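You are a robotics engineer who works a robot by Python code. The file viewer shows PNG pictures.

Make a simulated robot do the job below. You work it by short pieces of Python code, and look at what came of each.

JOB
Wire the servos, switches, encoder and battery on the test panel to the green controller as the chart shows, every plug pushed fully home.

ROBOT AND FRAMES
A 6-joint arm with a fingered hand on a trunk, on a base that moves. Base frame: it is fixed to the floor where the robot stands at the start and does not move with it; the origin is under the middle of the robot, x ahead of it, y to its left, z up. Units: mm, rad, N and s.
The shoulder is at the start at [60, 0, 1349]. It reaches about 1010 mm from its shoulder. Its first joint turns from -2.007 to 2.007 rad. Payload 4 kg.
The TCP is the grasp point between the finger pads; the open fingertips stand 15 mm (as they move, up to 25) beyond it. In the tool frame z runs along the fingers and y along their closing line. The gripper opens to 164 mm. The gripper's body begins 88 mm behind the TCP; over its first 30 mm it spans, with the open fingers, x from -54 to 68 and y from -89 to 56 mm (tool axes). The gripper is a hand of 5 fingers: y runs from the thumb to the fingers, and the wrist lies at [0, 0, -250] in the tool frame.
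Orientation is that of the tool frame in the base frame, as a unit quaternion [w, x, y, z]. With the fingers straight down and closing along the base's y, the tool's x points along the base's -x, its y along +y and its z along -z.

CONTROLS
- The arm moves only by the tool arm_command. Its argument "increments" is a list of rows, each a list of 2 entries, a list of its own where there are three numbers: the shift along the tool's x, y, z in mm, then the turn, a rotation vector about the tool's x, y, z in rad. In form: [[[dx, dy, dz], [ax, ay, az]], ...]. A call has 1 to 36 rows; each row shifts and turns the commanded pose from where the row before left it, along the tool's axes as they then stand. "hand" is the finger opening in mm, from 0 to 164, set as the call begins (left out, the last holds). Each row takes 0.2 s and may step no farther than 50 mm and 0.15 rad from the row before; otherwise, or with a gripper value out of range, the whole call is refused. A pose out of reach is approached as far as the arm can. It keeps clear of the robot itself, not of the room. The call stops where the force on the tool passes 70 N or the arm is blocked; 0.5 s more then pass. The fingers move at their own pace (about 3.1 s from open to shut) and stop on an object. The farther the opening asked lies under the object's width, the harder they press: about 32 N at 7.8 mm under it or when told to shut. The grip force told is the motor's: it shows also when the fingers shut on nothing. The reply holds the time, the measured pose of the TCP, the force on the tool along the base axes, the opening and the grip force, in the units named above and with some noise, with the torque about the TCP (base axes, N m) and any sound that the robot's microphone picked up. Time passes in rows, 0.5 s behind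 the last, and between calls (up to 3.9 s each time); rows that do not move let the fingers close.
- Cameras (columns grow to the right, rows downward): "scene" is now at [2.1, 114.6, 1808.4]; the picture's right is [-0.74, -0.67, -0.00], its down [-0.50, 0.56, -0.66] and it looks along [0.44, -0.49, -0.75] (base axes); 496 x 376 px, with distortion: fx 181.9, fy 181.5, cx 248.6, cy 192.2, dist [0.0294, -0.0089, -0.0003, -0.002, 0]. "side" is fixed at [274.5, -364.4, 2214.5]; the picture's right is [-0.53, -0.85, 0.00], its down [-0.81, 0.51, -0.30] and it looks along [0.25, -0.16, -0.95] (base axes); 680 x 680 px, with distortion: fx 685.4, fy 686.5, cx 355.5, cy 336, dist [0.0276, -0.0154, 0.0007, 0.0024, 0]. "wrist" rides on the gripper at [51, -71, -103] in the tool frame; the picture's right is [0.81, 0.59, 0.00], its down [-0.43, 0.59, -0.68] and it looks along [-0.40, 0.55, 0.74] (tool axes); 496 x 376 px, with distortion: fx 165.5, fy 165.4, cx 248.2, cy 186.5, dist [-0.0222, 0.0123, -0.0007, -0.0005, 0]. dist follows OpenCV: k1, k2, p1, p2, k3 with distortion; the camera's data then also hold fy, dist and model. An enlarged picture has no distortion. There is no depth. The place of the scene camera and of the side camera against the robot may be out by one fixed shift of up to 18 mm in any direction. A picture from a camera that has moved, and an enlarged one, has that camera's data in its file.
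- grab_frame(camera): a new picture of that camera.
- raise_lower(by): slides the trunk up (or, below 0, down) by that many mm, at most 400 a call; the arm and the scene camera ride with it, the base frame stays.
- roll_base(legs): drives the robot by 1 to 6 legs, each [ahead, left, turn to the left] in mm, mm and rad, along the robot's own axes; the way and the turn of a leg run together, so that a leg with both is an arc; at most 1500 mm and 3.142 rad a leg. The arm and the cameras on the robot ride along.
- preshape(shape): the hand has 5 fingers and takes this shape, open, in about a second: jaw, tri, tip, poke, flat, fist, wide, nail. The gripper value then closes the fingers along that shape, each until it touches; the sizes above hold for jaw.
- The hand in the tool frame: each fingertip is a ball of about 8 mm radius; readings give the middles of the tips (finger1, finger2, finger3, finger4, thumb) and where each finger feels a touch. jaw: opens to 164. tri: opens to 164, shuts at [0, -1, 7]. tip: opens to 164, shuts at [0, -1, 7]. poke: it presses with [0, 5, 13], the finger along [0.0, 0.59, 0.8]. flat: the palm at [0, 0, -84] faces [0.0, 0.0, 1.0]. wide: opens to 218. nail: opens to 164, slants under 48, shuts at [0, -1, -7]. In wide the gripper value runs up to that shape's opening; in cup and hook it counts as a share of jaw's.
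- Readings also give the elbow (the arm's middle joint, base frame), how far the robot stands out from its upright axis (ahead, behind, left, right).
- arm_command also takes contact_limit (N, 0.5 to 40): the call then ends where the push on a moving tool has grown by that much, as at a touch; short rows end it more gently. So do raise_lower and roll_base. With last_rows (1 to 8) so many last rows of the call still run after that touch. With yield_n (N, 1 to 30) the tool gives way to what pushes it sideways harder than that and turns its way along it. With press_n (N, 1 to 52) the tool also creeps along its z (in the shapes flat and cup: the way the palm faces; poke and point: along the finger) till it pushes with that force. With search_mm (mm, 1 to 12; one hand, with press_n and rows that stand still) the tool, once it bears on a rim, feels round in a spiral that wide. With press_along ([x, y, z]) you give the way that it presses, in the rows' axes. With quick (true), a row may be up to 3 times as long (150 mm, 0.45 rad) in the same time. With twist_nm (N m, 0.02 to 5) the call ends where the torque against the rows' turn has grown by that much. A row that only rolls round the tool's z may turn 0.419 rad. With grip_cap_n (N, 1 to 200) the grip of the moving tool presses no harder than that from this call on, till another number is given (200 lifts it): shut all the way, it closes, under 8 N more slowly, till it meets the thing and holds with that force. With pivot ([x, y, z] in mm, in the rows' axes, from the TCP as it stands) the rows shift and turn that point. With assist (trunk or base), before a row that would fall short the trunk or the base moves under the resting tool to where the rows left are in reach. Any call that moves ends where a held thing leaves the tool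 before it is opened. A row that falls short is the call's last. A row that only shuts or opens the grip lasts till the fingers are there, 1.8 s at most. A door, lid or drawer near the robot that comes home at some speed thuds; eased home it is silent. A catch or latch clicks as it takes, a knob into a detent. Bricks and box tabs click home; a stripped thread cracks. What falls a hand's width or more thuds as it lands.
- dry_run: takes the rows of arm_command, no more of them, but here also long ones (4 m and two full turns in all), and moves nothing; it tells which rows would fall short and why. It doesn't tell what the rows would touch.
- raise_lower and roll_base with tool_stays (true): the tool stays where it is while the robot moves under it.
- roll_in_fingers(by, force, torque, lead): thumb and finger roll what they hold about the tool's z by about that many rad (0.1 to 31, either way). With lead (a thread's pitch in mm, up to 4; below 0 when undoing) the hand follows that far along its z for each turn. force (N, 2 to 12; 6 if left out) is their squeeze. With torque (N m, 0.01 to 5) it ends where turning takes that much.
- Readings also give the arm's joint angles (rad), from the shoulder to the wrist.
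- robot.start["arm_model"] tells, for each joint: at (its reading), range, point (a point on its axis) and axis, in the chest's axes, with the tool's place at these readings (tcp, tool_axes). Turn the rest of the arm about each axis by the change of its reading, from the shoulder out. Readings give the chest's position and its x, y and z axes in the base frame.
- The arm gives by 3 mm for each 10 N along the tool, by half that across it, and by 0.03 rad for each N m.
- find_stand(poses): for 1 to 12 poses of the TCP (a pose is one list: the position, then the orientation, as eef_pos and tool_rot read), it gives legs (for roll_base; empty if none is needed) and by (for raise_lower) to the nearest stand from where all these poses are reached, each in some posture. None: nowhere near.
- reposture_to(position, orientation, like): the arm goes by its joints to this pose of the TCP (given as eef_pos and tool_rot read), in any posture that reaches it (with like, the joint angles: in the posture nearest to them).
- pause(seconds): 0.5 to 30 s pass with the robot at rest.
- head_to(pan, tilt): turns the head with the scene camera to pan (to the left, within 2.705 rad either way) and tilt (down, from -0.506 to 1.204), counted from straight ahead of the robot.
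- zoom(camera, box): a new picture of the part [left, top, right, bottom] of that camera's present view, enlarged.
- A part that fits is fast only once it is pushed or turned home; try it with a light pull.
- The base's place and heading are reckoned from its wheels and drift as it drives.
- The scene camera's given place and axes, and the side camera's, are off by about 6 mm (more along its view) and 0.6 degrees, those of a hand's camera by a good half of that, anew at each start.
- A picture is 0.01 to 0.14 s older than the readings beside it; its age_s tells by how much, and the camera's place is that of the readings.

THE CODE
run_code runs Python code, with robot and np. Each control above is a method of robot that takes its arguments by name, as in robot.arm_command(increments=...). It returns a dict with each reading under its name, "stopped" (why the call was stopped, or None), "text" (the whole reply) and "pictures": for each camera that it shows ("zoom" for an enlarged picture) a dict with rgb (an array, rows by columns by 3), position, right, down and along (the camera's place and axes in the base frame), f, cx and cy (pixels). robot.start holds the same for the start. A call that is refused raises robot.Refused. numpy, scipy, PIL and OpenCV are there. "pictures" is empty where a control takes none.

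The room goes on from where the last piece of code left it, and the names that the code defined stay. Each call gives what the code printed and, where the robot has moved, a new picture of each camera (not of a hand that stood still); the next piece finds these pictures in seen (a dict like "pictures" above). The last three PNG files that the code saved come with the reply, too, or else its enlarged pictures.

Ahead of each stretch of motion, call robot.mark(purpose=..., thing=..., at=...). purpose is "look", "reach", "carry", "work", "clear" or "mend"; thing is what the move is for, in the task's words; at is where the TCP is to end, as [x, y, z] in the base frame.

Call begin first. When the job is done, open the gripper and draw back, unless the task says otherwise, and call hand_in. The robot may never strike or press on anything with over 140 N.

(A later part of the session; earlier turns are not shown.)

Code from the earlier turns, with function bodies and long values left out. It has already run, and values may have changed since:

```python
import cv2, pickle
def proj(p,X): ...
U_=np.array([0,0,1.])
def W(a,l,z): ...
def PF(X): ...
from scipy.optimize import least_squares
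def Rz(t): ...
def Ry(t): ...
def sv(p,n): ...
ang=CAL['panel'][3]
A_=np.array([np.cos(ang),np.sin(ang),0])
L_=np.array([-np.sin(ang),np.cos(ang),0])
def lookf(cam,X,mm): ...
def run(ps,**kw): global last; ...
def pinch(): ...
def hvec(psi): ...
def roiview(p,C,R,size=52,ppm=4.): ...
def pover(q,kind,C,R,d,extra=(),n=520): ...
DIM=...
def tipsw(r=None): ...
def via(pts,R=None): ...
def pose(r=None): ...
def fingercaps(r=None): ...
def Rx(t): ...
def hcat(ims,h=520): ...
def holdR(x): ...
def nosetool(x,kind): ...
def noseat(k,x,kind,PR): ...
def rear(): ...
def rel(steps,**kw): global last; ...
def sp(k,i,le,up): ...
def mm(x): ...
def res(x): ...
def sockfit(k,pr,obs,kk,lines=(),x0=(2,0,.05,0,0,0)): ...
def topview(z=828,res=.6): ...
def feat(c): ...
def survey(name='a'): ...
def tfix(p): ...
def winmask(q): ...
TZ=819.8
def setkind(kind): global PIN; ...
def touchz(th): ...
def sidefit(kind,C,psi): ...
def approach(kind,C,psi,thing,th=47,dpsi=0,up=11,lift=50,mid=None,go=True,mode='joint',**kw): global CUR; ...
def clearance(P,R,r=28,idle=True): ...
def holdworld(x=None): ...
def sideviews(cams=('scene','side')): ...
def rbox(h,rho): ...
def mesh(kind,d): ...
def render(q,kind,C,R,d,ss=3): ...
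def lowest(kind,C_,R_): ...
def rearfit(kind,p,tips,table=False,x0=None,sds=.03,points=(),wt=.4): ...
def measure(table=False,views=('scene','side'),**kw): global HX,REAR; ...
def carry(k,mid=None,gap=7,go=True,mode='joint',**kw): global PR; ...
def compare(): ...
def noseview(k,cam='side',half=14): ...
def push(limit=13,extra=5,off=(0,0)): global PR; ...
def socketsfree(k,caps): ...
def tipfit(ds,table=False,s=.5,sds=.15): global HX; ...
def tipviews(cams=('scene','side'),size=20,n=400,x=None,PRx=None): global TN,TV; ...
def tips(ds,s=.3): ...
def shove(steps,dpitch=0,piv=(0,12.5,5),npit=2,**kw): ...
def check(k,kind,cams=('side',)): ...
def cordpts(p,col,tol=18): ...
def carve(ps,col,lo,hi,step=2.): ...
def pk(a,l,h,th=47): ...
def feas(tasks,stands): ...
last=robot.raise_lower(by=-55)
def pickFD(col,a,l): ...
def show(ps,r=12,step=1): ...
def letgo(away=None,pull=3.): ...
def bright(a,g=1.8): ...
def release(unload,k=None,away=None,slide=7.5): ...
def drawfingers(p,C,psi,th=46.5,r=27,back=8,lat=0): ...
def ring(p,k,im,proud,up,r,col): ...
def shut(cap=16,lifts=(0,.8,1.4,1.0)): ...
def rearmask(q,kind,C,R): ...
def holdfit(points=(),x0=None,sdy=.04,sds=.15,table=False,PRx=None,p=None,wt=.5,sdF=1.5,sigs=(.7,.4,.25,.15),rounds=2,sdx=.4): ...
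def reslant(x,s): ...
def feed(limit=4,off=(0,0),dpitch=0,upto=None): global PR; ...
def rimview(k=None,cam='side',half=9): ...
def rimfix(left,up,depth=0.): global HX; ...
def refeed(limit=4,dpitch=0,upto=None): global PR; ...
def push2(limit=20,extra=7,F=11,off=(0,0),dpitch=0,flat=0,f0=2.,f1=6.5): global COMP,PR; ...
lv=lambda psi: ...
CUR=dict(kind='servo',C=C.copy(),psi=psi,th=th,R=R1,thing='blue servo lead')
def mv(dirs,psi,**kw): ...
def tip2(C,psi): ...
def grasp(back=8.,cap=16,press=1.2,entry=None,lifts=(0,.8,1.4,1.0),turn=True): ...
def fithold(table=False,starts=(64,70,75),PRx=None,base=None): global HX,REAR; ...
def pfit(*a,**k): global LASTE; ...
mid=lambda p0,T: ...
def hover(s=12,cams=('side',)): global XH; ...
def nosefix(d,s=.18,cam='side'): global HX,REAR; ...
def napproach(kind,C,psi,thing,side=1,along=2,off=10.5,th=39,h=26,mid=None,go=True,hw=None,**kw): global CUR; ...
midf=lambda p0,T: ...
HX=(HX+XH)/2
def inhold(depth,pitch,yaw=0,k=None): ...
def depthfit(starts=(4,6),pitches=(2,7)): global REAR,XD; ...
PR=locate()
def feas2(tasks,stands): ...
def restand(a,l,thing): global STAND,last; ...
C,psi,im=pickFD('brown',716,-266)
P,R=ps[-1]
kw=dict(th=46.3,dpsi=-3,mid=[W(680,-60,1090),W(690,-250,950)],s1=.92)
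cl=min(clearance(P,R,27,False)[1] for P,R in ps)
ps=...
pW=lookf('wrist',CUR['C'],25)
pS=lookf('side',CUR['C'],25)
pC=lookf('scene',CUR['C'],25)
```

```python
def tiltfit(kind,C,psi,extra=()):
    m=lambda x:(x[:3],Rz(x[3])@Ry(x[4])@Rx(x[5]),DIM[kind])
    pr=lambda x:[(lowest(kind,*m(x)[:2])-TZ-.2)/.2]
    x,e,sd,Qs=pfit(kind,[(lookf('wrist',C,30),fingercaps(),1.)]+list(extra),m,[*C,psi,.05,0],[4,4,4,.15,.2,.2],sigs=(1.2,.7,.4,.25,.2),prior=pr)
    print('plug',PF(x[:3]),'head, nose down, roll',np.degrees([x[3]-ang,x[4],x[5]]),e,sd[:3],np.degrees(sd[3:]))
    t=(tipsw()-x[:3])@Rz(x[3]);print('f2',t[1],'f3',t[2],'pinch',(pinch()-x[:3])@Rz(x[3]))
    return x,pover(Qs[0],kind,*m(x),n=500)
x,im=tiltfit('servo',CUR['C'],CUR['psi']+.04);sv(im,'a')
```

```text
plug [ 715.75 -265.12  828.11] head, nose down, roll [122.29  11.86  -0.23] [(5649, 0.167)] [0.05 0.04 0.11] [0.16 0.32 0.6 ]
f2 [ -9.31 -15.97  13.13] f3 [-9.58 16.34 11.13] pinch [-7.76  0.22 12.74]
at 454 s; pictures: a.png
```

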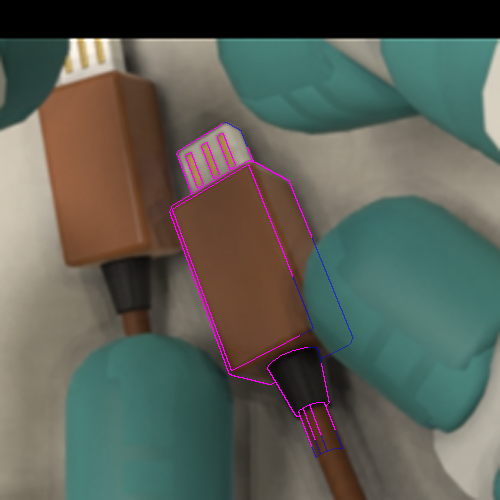

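```python
CUR.update(C=x[:3].copy(),psi=x[3])
grasp(back=8,cap=16,press=-.3,turn=False)
ims=fithold(starts=(58,64,70));print(HX[:3],np.degrees(HX[3:]));sv(hcat(ims+[lookf('wrist',CUR['C'],45)],400),'a')
```

```text
t 455.0 stop None tcp [ 716.85 -264.4   849.68] F [ 0.85 -1.39  1.9 ] open 37.3 ff 0.0 q [0.173, 0.836, 0.0, 1.618, 0.592, 1.34, 0.51]
    torque: [-0.12, 0.03, 0.0]
    fingertips: [[24.7, -8.2, 6.3], [16.2, 20.6, 5.7], [-16.0, 20.7, 6.0], [-24.9, -8.3, 6.2], [-0.6, -26.9, 7.8]]
t 457.7 stop None tcp [ 715.92 -264.63  853.11] F [-0.12  0.6   0.3 ] open 0.0 ff 15.9 q [0.173, 0.829, 0.0, 1.621, 0.592, 1.344, 0.511]
    torque: [-0.01, -0.03, -0.05]
    fingertips: [[7.1, 4.3, 10.2], [12.6, 13.8, 4.2], [-10.9, 13.1, 4.3], [-7.4, 3.6, 9.5], [-0.3, -2.1, 7.8]]
    touch: [-, [8.3, 12.1, 5.5], -, -, -]
pinch height 14.012456938923833
hold [ 0.12 16.57 13.79] roll,slant,yaw [ 0.31 65.26  2.33] nose [-0.7   8.21 31.94] priors [0.47 0.12] [(2782, 0.351)] low 2.8 sd [0.22 0.37 0.43] [1.63 1.66 0.98]
hold [ 0.1  17.13 14.76] roll,slant,yaw [ 0.06 68.72  1.15] nose [-0.3   9.87 33.39] priors [ 0.82 -0.3 ] [(2821, 0.349)] low 1.26 sd [0.22 0.46 0.54] [1.63 1.76 1.17]
hold [ 0.24 15.82 15.28] roll,slant,yaw [-0.14 76.63  0.76] nose [-0.03 11.2  34.73] priors [ 0.26 -0.06] [(2764, 0.351)] low -0.38 sd [0.4  0.42 0.46] [1.59 1.39 1.4 ]
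[ 0.1  17.13 14.76] [ 0.   68.72  1.15]
at 458 s; pictures: scene, wrist, side, a.png
```

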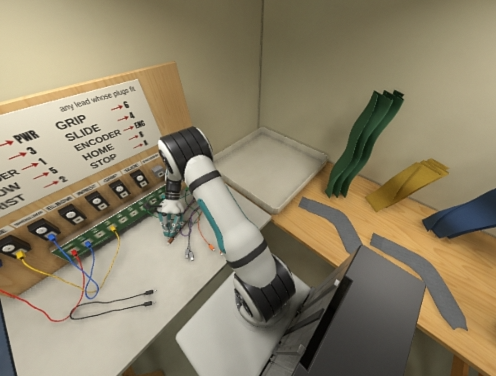

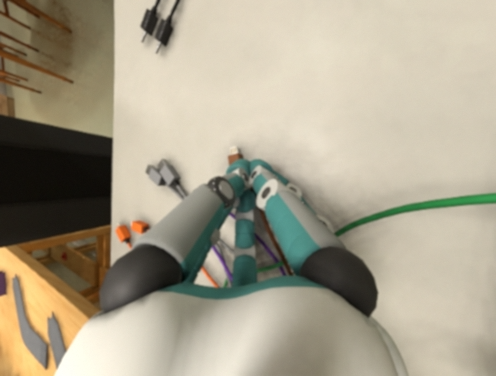

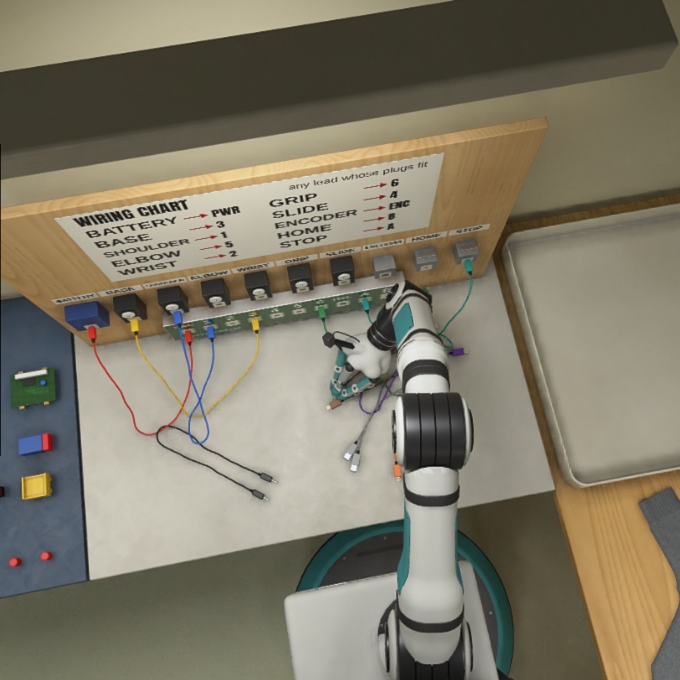

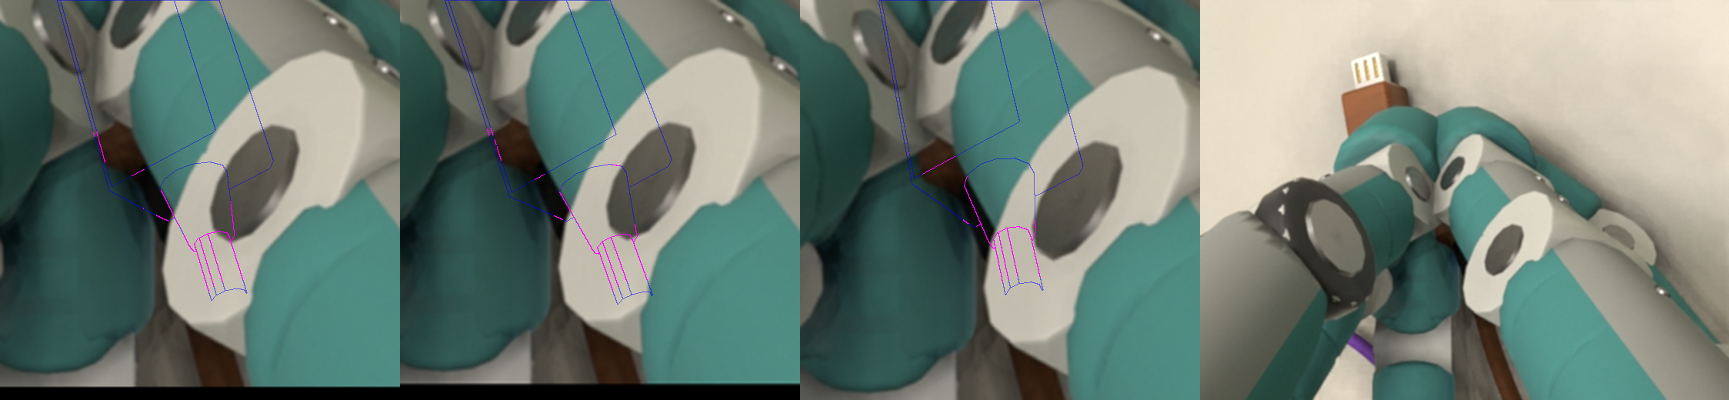

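```python
robot.mark(purpose='mend',thing='brown servo lead: grip again',at=pose()[0].tolist())
rel([(0,0,0)]*3,hand=38)
x,im=tiltfit('servo',CUR['C'],CUR['psi']);sv(hcat([im,lookf('wrist',x[:3],45)],500),'a')
```

```text
t 459.9 stop None tcp [ 716.52 -263.89  852.17] F [-1.07 -0.84 -0.4 ] open 38.1 ff 0.0 q [0.171, 0.833, 0.0, 1.62, 0.593, 1.344, 0.511]
    mean force: [-0.13, 0.15, 0.1]
    torque: [-0.03, -0.03, 0.0]
    fingertips: [[25.4, -8.7, 5.3], [16.6, 21.7, 6.7], [-15.9, 21.4, 7.0], [-26.4, -8.5, 5.3], [-0.2, -27.8, 6.8]]
plug [ 716.07 -263.17  827.77] head, nose down, roll [122.12  10.31   0.58] [(6462, 0.156)] [0.05 0.04 0.11] [0.14 0.27 0.49]
f2 [-11.05 -16.49   4.03] f3 [-10.36  16.     4.07] pinch [-9.49  0.1   5.11]
at 460 s; pictures: scene, wrist, side, a.png
```

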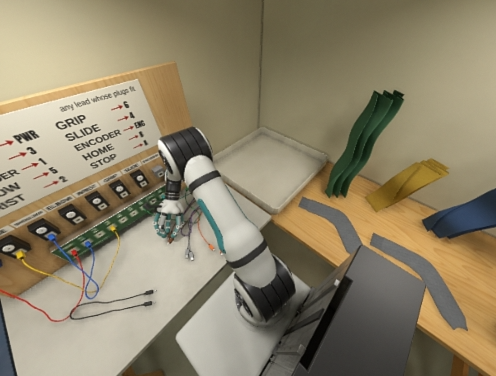

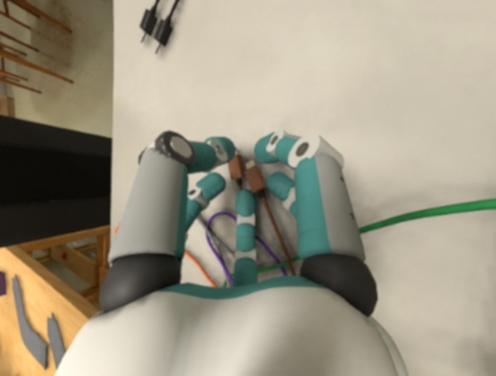

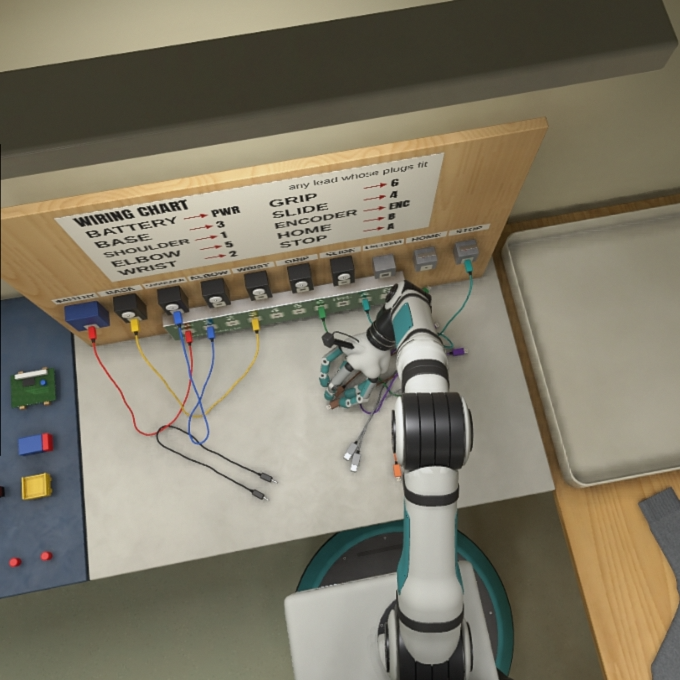

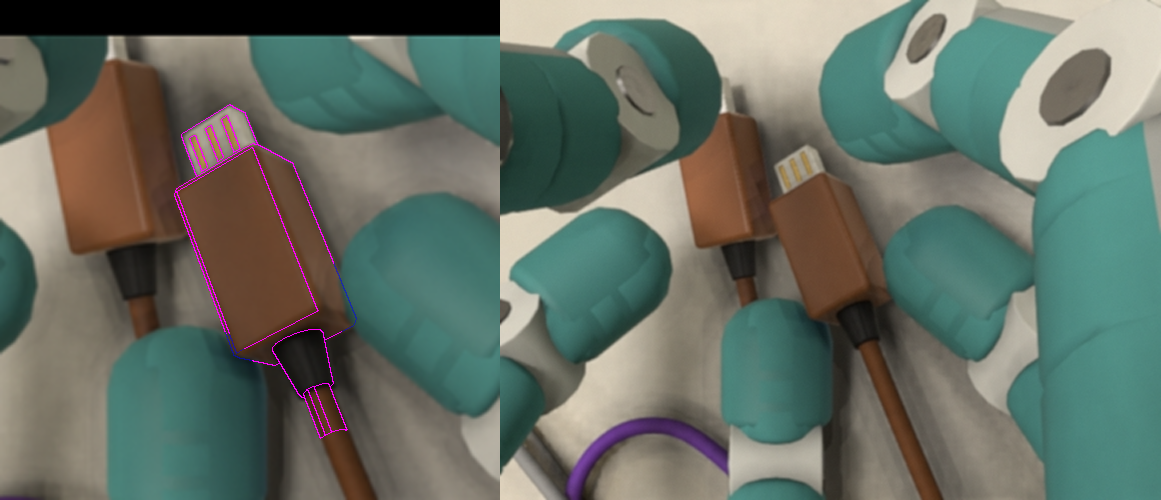

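```python
CUR.update(C=x[:3].copy(),psi=x[3],R=pose()[1])
C,psi=CUR['C'],CUR['psi'];G=C-7.5*hvec(psi);G[2]=touchz(CUR['th'])-1.5
run(via([(G,2.5)]));print('pinch height',pinch()[2]-TZ,(pinch()-C)@Rz(psi))
shut(16,(0,.6,1.1,.8))
ims=fithold(starts=(58,64,70));print(HX[:3],np.degrees(HX[3:]));sv(hcat(ims+[lookf('wrist',CUR['C'],45)],400),'a')
```

```text
t 460.9 stop None tcp [ 715.84 -264.86  849.2 ] F [ 1.7  -1.92  4.9 ] open 38.1 ff 0.0 q [0.169, 0.834, 0.0, 1.621, 0.59, 1.335, 0.51]
    torque: [-0.18, 0.04, 0.03]
    fingertips: [[25.4, -8.7, 5.3], [16.1, 21.8, 6.6], [-16.7, 20.2, 5.7], [-26.4, -8.5, 5.3], [-0.2, -27.8, 6.8]]
    touch: [-, [15.5, 28.5, 11.8], -, -, -]
pinch height 10.134694435417146 [-10.02   1.19   2.17]
t 463.6 stop None tcp [ 714.96 -263.44  850.2 ] F [-0.24  1.19  2.8 ] open 0.1 ff 16.2 q [0.171, 0.834, 0.0, 1.621, 0.595, 1.34, 0.508]
    torque: [0.06, 0.0, 0.02]
    fingertips: [[4.6, 4.8, 9.3], [11.0, 13.5, 6.0], [-12.2, 11.9, 4.1], [-5.0, 5.3, 9.5], [-0.1, -2.6, 8.6]]
    touch: [-, -, [-8.7, 10.7, 6.2], -, -]
pinch height 11.089246210970828
hold [ 0.07 16.6  16.39] roll,slant,yaw [ 0.21 67.7  -0.38] nose [ 0.2   9.01 34.9 ] priors [0.71 0.26] [(2196, 0.33)] low -2.19 sd [0.43 0.57 0.59] [1.67 2.31 1.62]
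hold [-0.1  16.19 13.66] roll,slant,yaw [-0.15 77.18 -0.15] nose [-0.05 11.76 33.16] priors [ 0.05 -0.1 ] [(2303, 0.293)] low -2.57 sd [0.37 0.31 0.35] [1.6  0.84 1.2 ]
hold [-0.04 15.96 13.47] roll,slant,yaw [ 0.15 77.25 -0.27] nose [ 0.05 11.55 32.97] priors [-0.06  0.01] [(2260, 0.311)] low -2.29 sd [0.41 0.4  0.46] [1.66 1.08 1.41]
[-0.1  16.19 13.66] [ 0.   77.18 -0.15]
at 464 s; pictures: scene, wrist, side, a.png
```

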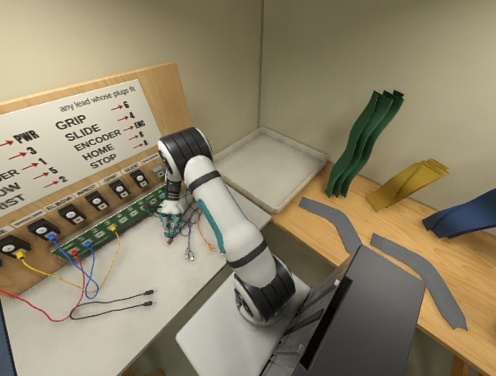

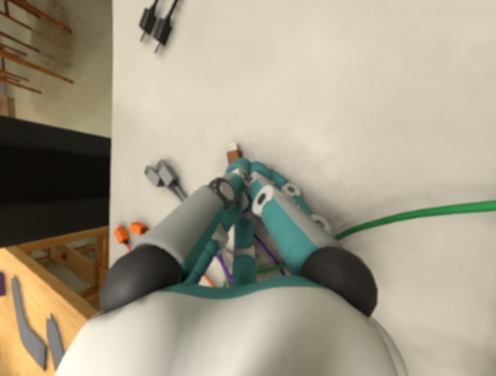

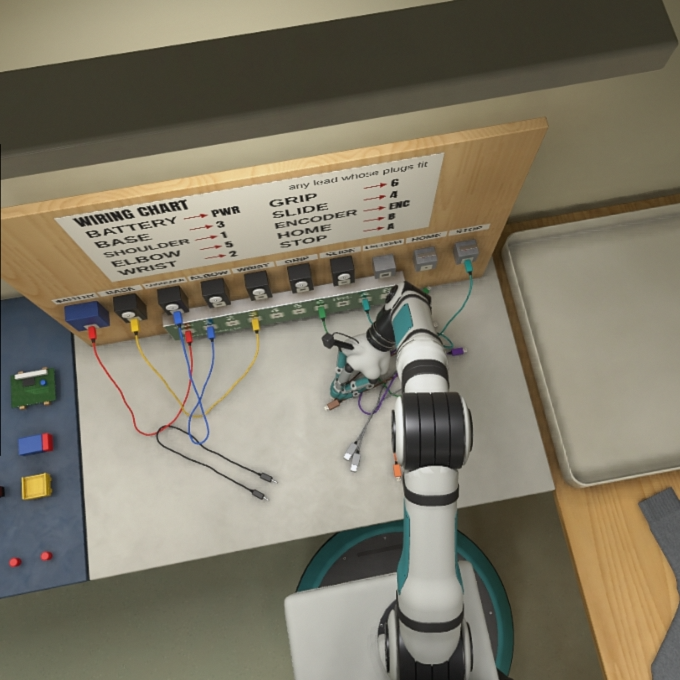

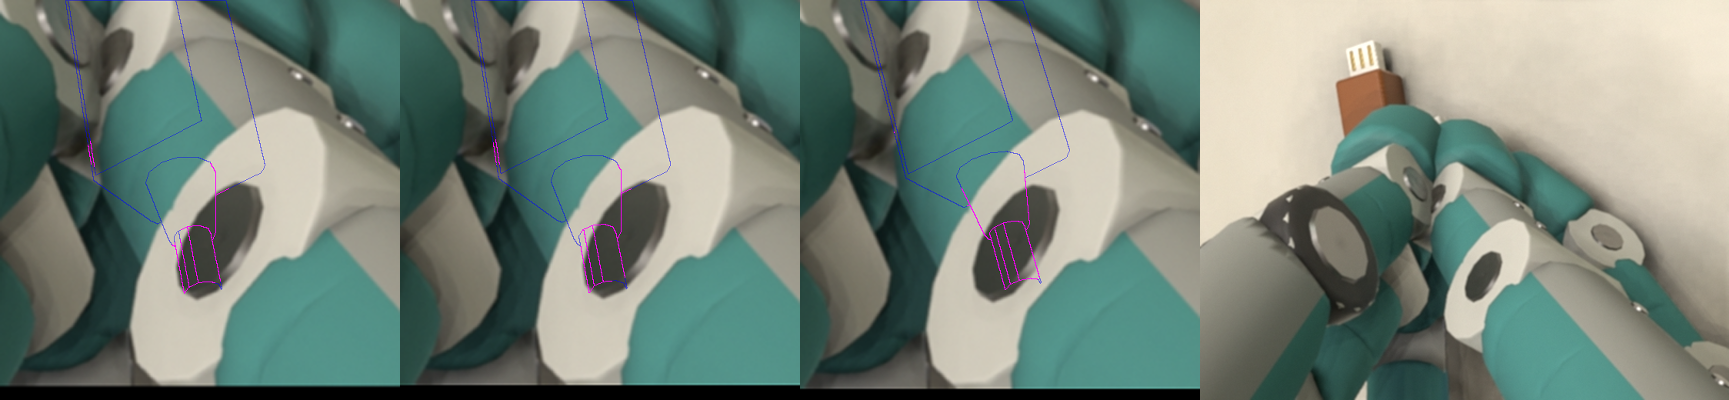

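```python
rel([(0,0,.8),(0,0,.6),(0,0,0)],hand=38)
x,im=tiltfit('servo',CUR['C'],CUR['psi']);sv(hcat([im,lookf('wrist',x[:3],45)],500),'a')
```

```text
t 465.2 stop None tcp [ 714.54 -263.07  851.39] F [-0.52  0.23  1.2 ] open 37.6 ff 0.0 q [0.169, 0.831, 0.0, 1.627, 0.595, 1.339, 0.51]
    torque: [-0.04, 0.01, 0.0]
    fingertips: [[25.2, -7.8, 6.4], [17.2, 21.6, 7.0], [-16.1, 22.2, 6.9], [-26.1, -8.1, 7.2], [-0.4, -26.9, 6.9]]
plug [ 715.77 -263.04  827.25] head, nose down, roll [120.51   8.72  -0.34] [(6316, 0.155)] [0.05 0.04 0.1 ] [0.13 0.28 0.56]
f2 [ -8.85 -16.27   3.62] f3 [-9.98 17.01  3.32] pinch [-8.05  0.94  4.85]
at 465 s; pictures: scene, wrist, side, a.png
```

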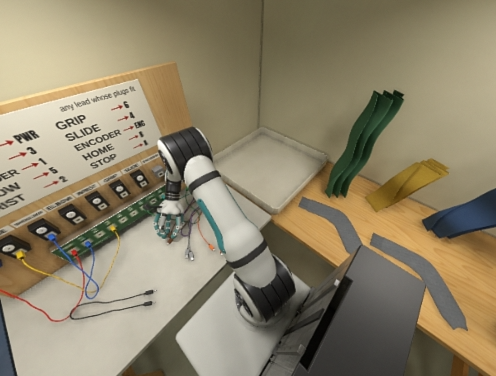

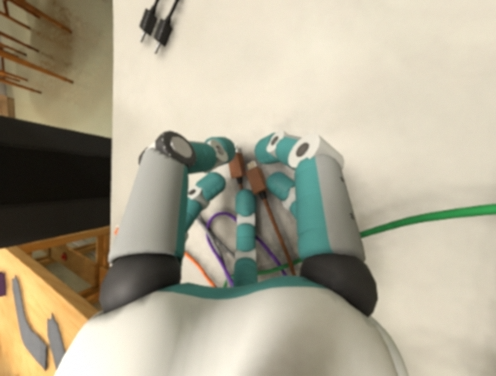

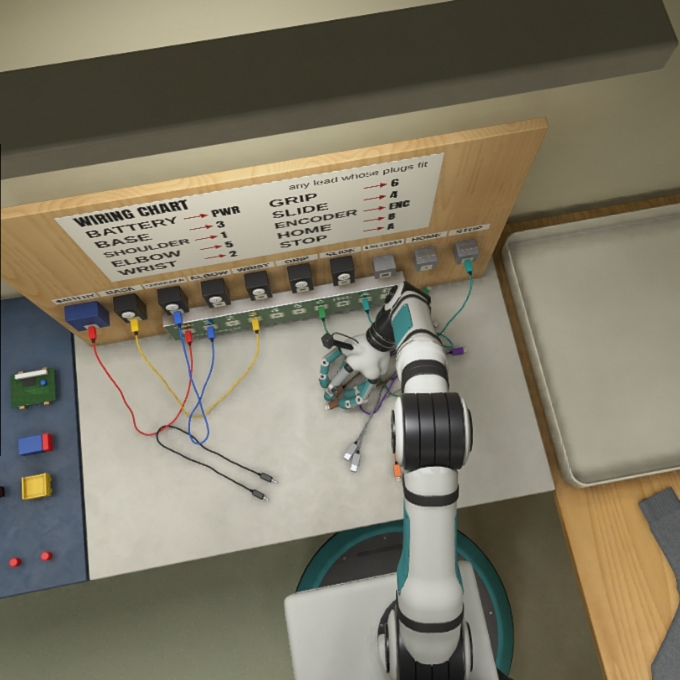

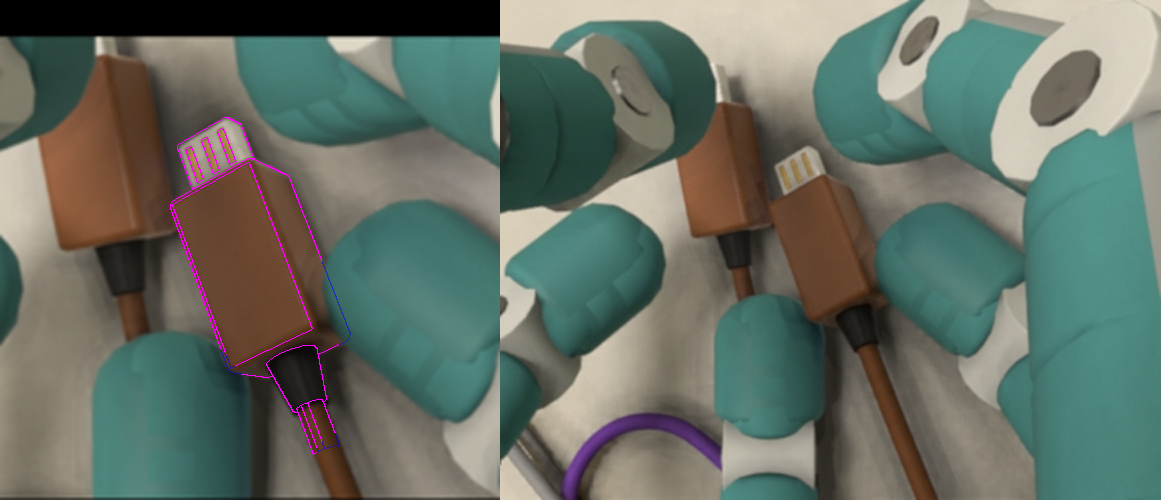

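```python
CUR.update(C=x[:3].copy(),psi=x[3],R=pose()[1]);C,psi=CUR['C'],CUR['psi']
mv([(1.6,-.7,-.3),(0,0,-2.4)],psi);print('pinch height',pinch()[2]-TZ,(pinch()-C)@Rz(psi))
rel([(0,0,z) for z in (0,.6,1.0,.6)],hand=6,grip_cap_n=16);print('pinch height',pinch()[2]-TZ)
sv(hcat([rear(),lookf('wrist',CUR['C'],45)],500),'a')
```

```text
t 466.0 stop None tcp [ 715.89 -261.91  849.37] F [ 0.83 -0.75  4.6 ] open 37.7 ff 0.0 q [0.166, 0.834, 0.0, 1.623, 0.593, 1.335, 0.515]
    torque: [-0.2, 0.1, 0.0]
    fingertips: [[25.2, -7.8, 6.4], [17.2, 21.6, 7.0], [-17.3, 20.6, 7.0], [-26.1, -8.1, 7.2], [-0.4, -26.9, 6.9]]
pinch height 10.294479543348757 [-7.78 -0.78  2.85]
t 471.9 stop None tcp [ 715.58 -262.3   849.1 ] F [-0.13  0.06  0.2 ] open 13.7 ff 15.5 q [0.168, 0.833, 0.0, 1.625, 0.597, 1.337, 0.51]
    torque: [-0.05, 0.02, -0.02]
    fingertips: [[9.5, -2.7, 3.4], [12.3, 8.7, 5.2], [-11.7, 9.5, 7.0], [-8.3, -1.6, 4.6], [0.0, -9.2, 4.0]]
    touch: [-, [7.8, 6.5, 5.5], [-8.3, 7.0, 5.0], -, -]
pinch height 10.005812609310397
at 474 s; pictures: scene, wrist, side, a.png
```

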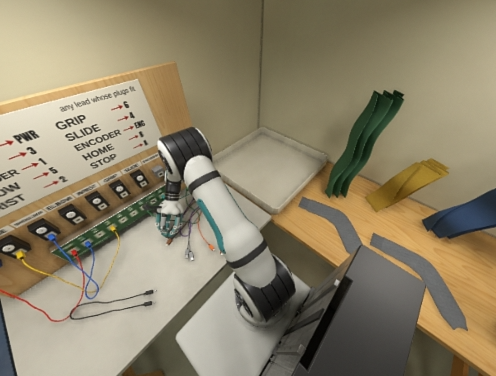

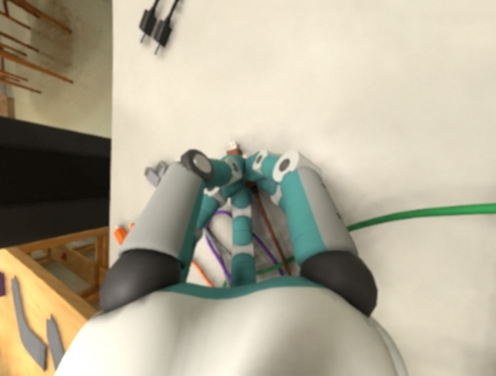

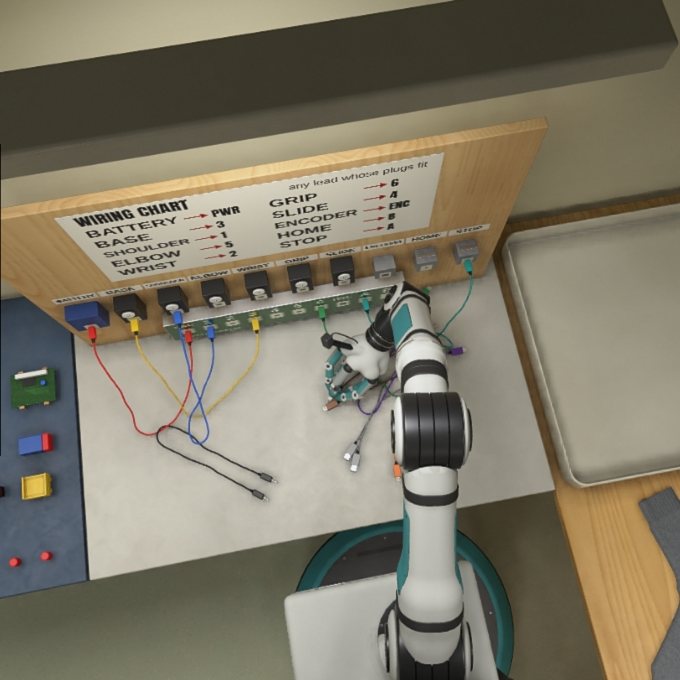

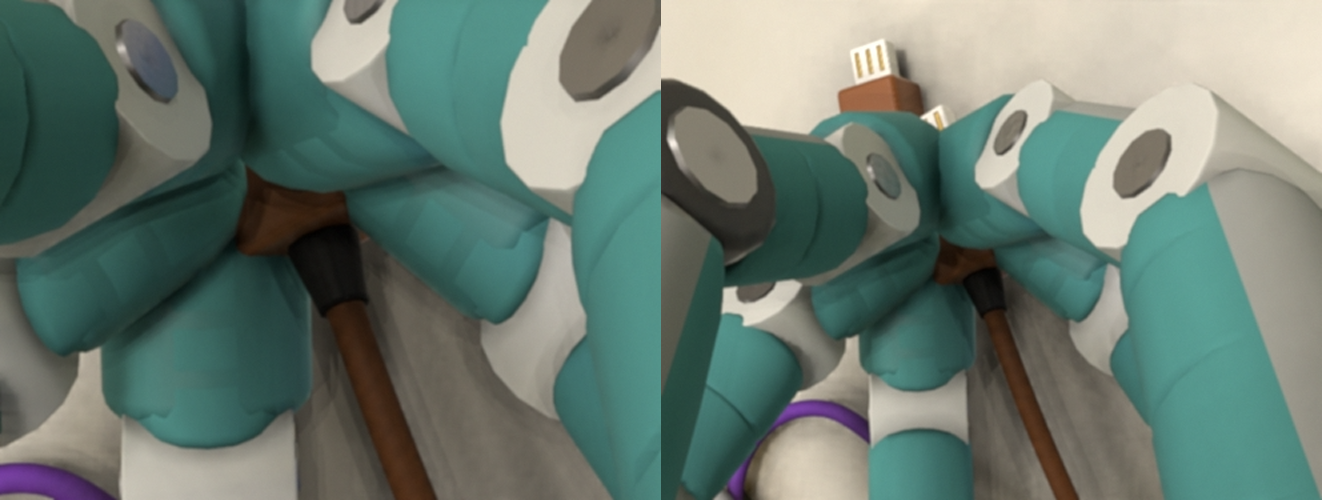

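```python
P,R=pose();N=P+R@np.array([0,0,31.])
pN=lookf('wrist',N,9)
x0=np.r_[0,10,14,0,np.radians(60),0]
ims=fithold(starts=(52,58,64),base=x0);print(HX[:3],np.degrees(HX[3:]))
q=tfix(pN);o=pN['rgb'].copy();Cc,Rr=HX[:3],holdR(HX)
for y in (-4,4):
    for z in (2,-2):
        u,v=proj(q,Cc+Rr@[20,y,z]);cv2.circle(o,(int(u),int(v)),2,(255,0,255),-1)
sv(hcat(ims+[o],420),'a')
```

```text
hold [ 0.63 15.   15.72] roll,slant,yaw [ 0.   58.33 -1.17] nose [ 1.04  4.5  32.74] priors [1.91 0.74] [(3977, 0.28)] low -0.15 sd [0.35 0.34 0.36] [1.6  1.32 1.07]
hold [ 0.4  13.78 17.56] roll,slant,yaw [ 0.18 72.08  1.68] nose [-0.18  7.63 36.58] priors [1.38 1.05] [(3482, 0.207)] low -3.21 sd [0.34 0.27 0.35] [1.49 0.95 0.93]
hold [ 0.22 11.8  15.58] roll,slant,yaw [-0.14 74.74 -0.44] nose [ 0.37  6.54 34.88] priors [ 0.27 -0.07] [(3009, 0.191)] low -1.16 sd [0.35 0.23 0.33] [1.57 0.91 1.03]
[ 0.22 11.8  15.58] [ 0.   74.74 -0.44]
at 476 s; pictures: a.png
```

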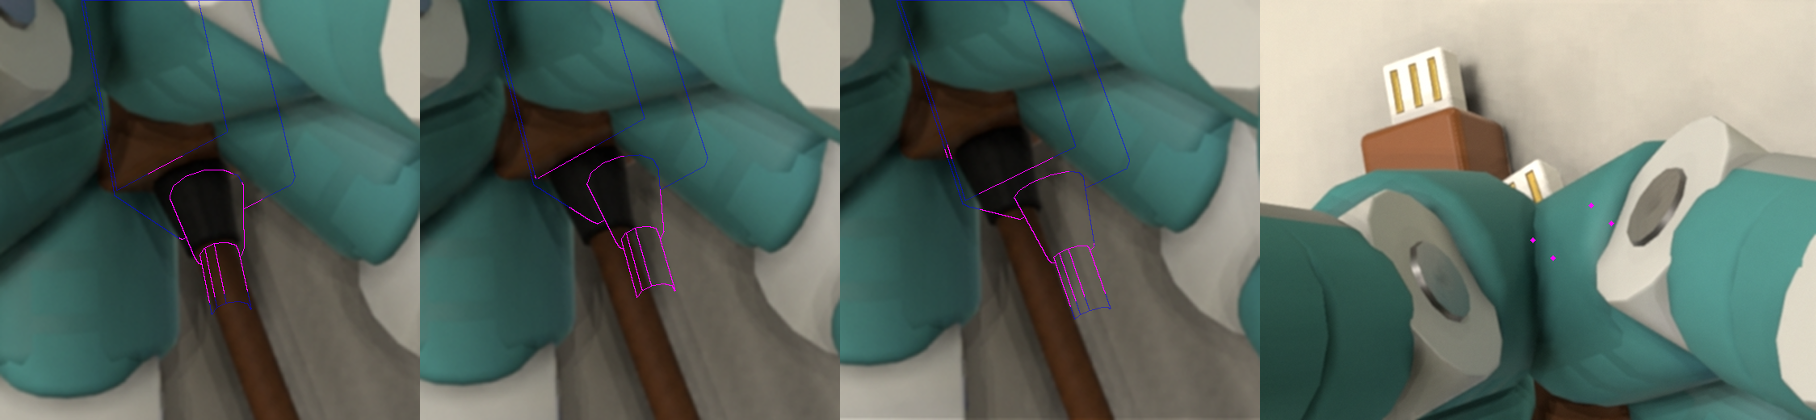

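```python
print([ (np.round(p[0].min(0),2),np.round(p[0].max(0),2)) for p in mesh('servo',DIM['servo'])[0]])
def nosepic():
    P,R=pose();return lookf('wrist',P+R@np.array([0,0,33.]),9)
def tealmask(q,grow=2):
    hsv=cv2.cvtColor(cv2.GaussianBlur(q['rgb'],(0,0),.7),cv2.COLOR_RGB2HSV).astype(float)
    teal=(np.abs(hsv[...,0]-84)<14)&(hsv[...,1]>55)&(hsv[...,2]>18)
    return cv2.dilate(teal.astype(np.uint8),np.ones((2*grow+1,2*grow+1),np.uint8))>0
def holdfit2(x0,pR=None,pN=None,sigs=(1.,.55,.3,.18),rounds=2,table=False,PRx=None,pts=()):
    kind=CUR['kind'];nl=DIM[kind][4];qR=tfix(pR or rear());qN=tfix(pN) if pN else None;P,R=PRx or pose();t=np.array(last['fingertips'])
    m=lambda x:(x[:3],holdR(x),DIM[kind])
    def prior(x):
        C_,R_,_=m(x);o=[((C_-R_[:,0]*7)[0]-.1-.3*(t[1,0]+t[2,0])/2)/.5]
        if table: o.append((lowest(kind,P+R@C_,R@R_)-TZ)/.5)
        for pic,X,uv,s in pts:
            Y=C_+R_@np.array(X);o+=list((proj(pic,Y)-uv)/pic['f']*np.linalg.norm(Y-pic['position'])/s)
        return o
    def rv(p,C,R_):
        if p is qR:
            q=roiview(p,C-R_[:,0]*18,R_,size=22,ppm=9);q['ok']&=rearmask(q,kind,C,R_)&~tealmask(q,1);return q
        q=roiview(p,C+R_[:,0]*(nl+6),R_,size=14,ppm=12);u,v=proj(q,C+R_[:,0]*(12+nl));mk=np.zeros(q['ok'].shape,np.uint8);cv2.circle(mk,(int(u),int(v)),int(7*q['ppm']),1,-1)
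        q['ok']&=~tealmask(q,2)&(mk>0);return q
    x=np.array(x0,float);V=[(qR,(),.5)]+([(qN,(),.5)] if qN else [])
    for it in range(rounds): x,e,s_,Qs=pfit(kind,V,m,x,[2,5,5,.04,.15,.05],sigs=sigs[:2] if it<rounds-1 else sigs[1:],mean=np.r_[0,x[1:3],0,x[4],0],prior=prior,rv=rv)
    print('hold',x[:3],'roll,slant,yaw',np.degrees(x[3:]),'nose',nosetool(x,kind),'priors',np.array(prior(x)),e,'low',round(lowest(kind,P+R@x[:3],R@holdR(x))-TZ,2),'sd',s_[:3],np.degrees(s_[3:]))
    return x,[pover(q,kind,*m(x),n=450) for q in Qs]
REAR=rear();qR=tfix(REAR);qN=tfix(pN)
def f(x):
    C_,R_=x[:3],holdR(x)
    return np.r_[(proj(qN,C_+R_@[20,-4,2])-[248.2,142.9])/3,(proj(qR,C_+R_@[-18.5,0,0])-[259.5,226])/3,x[0]/.5,x[3]/.03,x[5]/.04]
x0=least_squares(f,np.r_[0,11,15,0,1.05,0]).x;print(x0[:3],np.degrees(x0[3:]),f(x0))
x1,ims=holdfit2(x0,REAR,pN,sigs=(.7,.45,.3,.18));sv(hcat(ims,600),'a')
```

```text
[(array([11., -4., -2.]), array([20.,  4.,  2.])), (array([-12. ,  -6.5,  -5.5]), array([12. ,  6.5,  5.5])), (array([-18.6,  -3.3,  -3.3]), array([-12. ,   3.3,   3.3]))]
[ 0.04  7.01 15.  ] [ 0.03 58.69 -0.62] [-0.06  0.1   0.01 -0.08  0.07  0.01 -0.27]
hold [ 0.65  5.83 13.37] roll,slant,yaw [-0.76 58.98 -1.08] nose [ 1.02 -4.47 30.51] priors [0.65] [(3626, 0.166), (980, 0.104)] low 7.92 sd [0.08 0.1  0.15] [1.62 0.39 0.2 ]
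at 478 s; pictures: a.png
```

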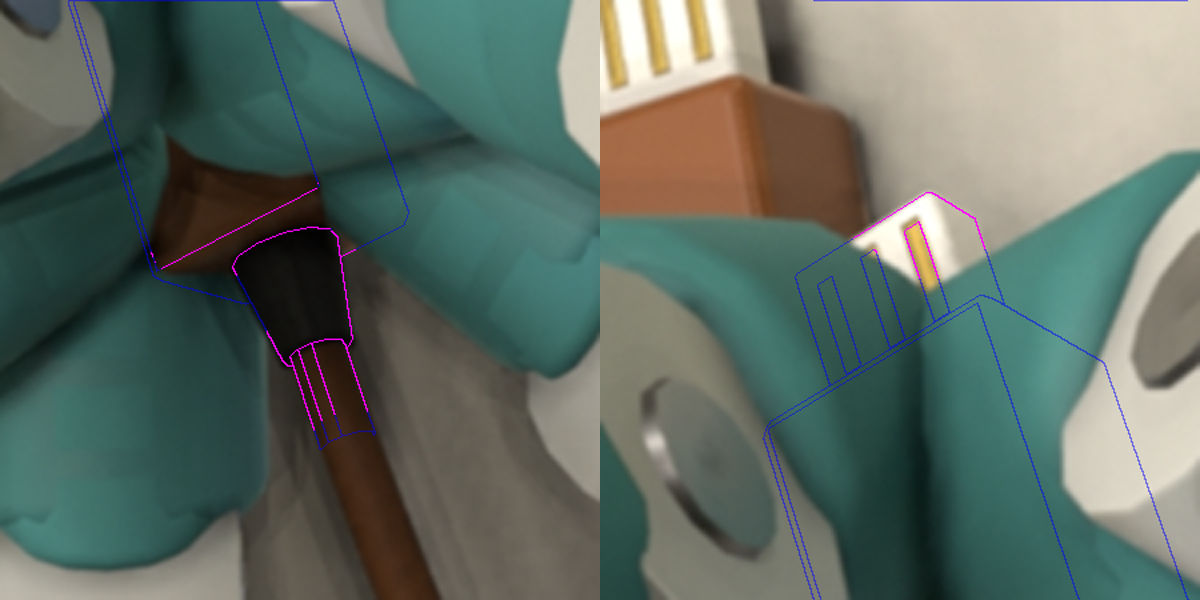

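```python
HX=(x1*.65+x0*.35);HX[3]=0;NOSEP=pN
midf=lambda p0,T:[p0+120*U_-70*A_+50*L_,T-170*A_+40*U_+10*L_]
ps=carry('2',mid=midf,gap=8,s0=.05,s1=.88,go=False);show(ps,12,2)
```

```text
plan: 24 rows, margin 0.08 (end 0.28), max dq 0.04, table 4.4 (mid 36.6), panel 8.6, pitch -26..9, q end [-0.56  0.59  0.    2.06  0.83 -0.64  2.72]
every row is in reach
[ 717. -267.  836.] [11. 12.] head 121 pitch -12 roll 0 [0.17 0.82 0.   1.64 0.6  1.33 0.51]
[ 701. -250.  864.] [40. 46.] head 116 pitch -17 roll 2 [0.13 0.67 0.   1.79 0.62 1.24 0.62]
[ 689. -229.  886.] [64. 97.] head 105 pitch -25 roll 2 [0.06 0.48 0.   1.97 0.64 1.03 0.84]
[ 683. -208.  901.] [ 77. 122.] head 91 pitch -32 roll 0 [-0.03  0.34  0.    2.11  0.67  0.82  1.08]
[ 682. -186.  910.] [ 86. 127.] head 75 pitch -35 roll -4 [-0.13  0.23  0.    2.22  0.7   0.61  1.32]
[ 685. -166.  916.] [ 92. 131.] head 58 pitch -33 roll -9 [-0.23  0.16  0.    2.3   0.73  0.38  1.56]
[ 692. -145.  919.] [ 94. 127.] head 44 pitch -29 roll -12 [-0.34  0.14  0.    2.36  0.76  0.15  1.81]
[ 703. -126.  919.] [ 92. 120.] head 31 pitch -22 roll -13 [-0.44  0.16  0.    2.38  0.79 -0.07  2.06]
[ 721. -108.  916.] [ 89. 107.] head 20 pitch -15 roll -11 [-0.53  0.23  0.    2.37  0.82 -0.29  2.3 ]
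[746. -91. 910.] [82. 86.] head 10 pitch -7 roll -6 [-0.59  0.33  0.    2.32  0.85 -0.51  2.54]
[784. -79. 901.] [73. 54.] head 0 pitch 0 roll 0 [-0.63  0.48  0.    2.22  0.87 -0.7   2.75]
[833. -75. 889.] [61. 15.] head 0 pitch 0 roll 0 [-0.57  0.58  0.    2.08  0.84 -0.65  2.72]
at 480 s; pictures: scene, wrist, side
```

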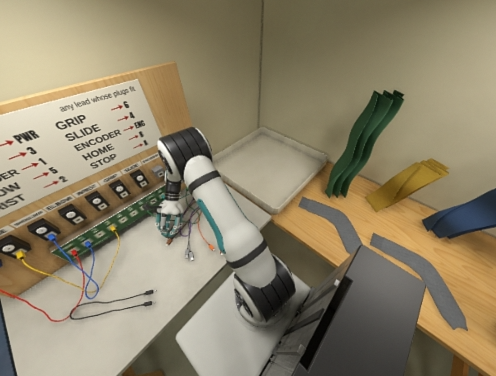

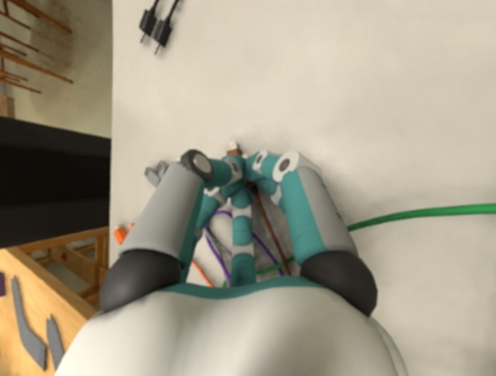

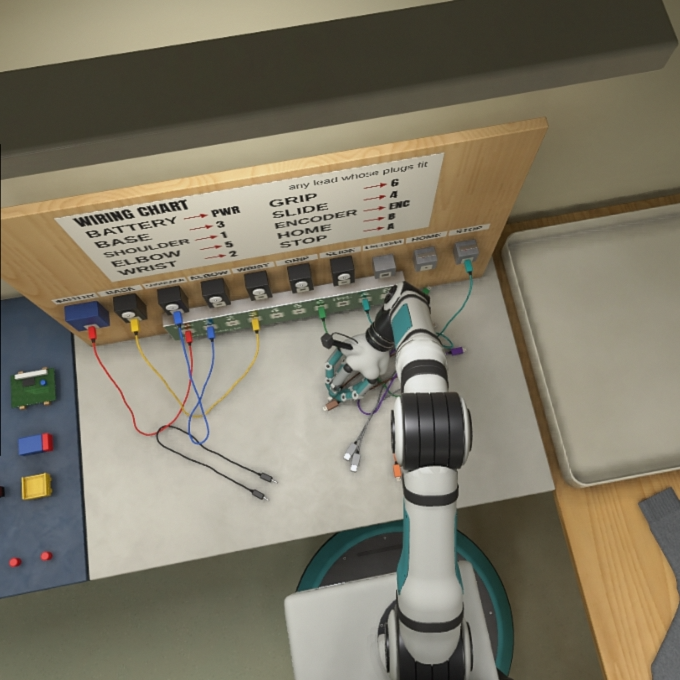

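```python
def hover2(s=12,cams=('side',)):
    global XH
    XH,ims=holdfit2(HX,rear(),nosepic(),sigs=(.7,.45,.3,.18),PRx=PR);noseat(CUR['k'],XH,CUR['kind'],PR)
    sv(hcat(ims+[bright(i,1.3) for i in tipviews(cams,size=s,n=450,x=XH,PRx=PR)],450),'b')
ps=carry('2',mid=midf,gap=8,s0=.05,s1=.88);hover2()
```

```text
plan: 24 rows, margin 0.08 (end 0.28), max dq 0.04, table 4.4 (mid 36.6), panel 8.6, pitch -26..9, q end [-0.56  0.59  0.    2.06  0.83 -0.64  2.72]
every row is in reach
t 488.0 stop None tcp [842.82 -73.56 908.29] F [-0.24  0.34  0.3 ] open 13.7 ff 16.0 q [-0.564, 0.586, 0.0, 2.058, 0.838, -0.641, 2.714]
    torque: [0.02, 0.0, -0.02]
    fingertips: [[8.5, -2.3, 2.7], [12.5, 7.2, 5.1], [-12.3, 8.0, 6.3], [-8.0, -2.4, 2.7], [0.0, -9.2, 4.0]]
    touch: [-, [8.1, 6.2, 5.2], [-7.8, 5.8, 4.3], -, -]
located by ['4', '5', 'ELBOW'] shift [ 0.08 -0.23 -0.18] turn mrad [-0.44 -0.04  0.15] sd [0.22 0.1  0.12] chi 0.09
nose in, left, up [-9.14  1.55  0.33] yaw, pitch [0.15 0.09]
hold [ 0.4   7.05 14.29] roll,slant,yaw [-1.28 60.08 -0.82] nose [ 0.69 -2.92 31.62] priors [0.34] [(3340, 0.213), (830, 0.128)] low 69.02 sd [0.08 0.11 0.18] [1.52 0.41 0.21]
nose in, left, up [-9.27  1.61 -0.96] yaw, pitch [ 0.24 -1.11]
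side model tip at [222.31 209.14] per mm up [-2.94 -5.18] left [-16.35   3.15] ahead [ -2.18 -15.36]
at 497 s; pictures: scene, wrist, side, a.png, b.png
```

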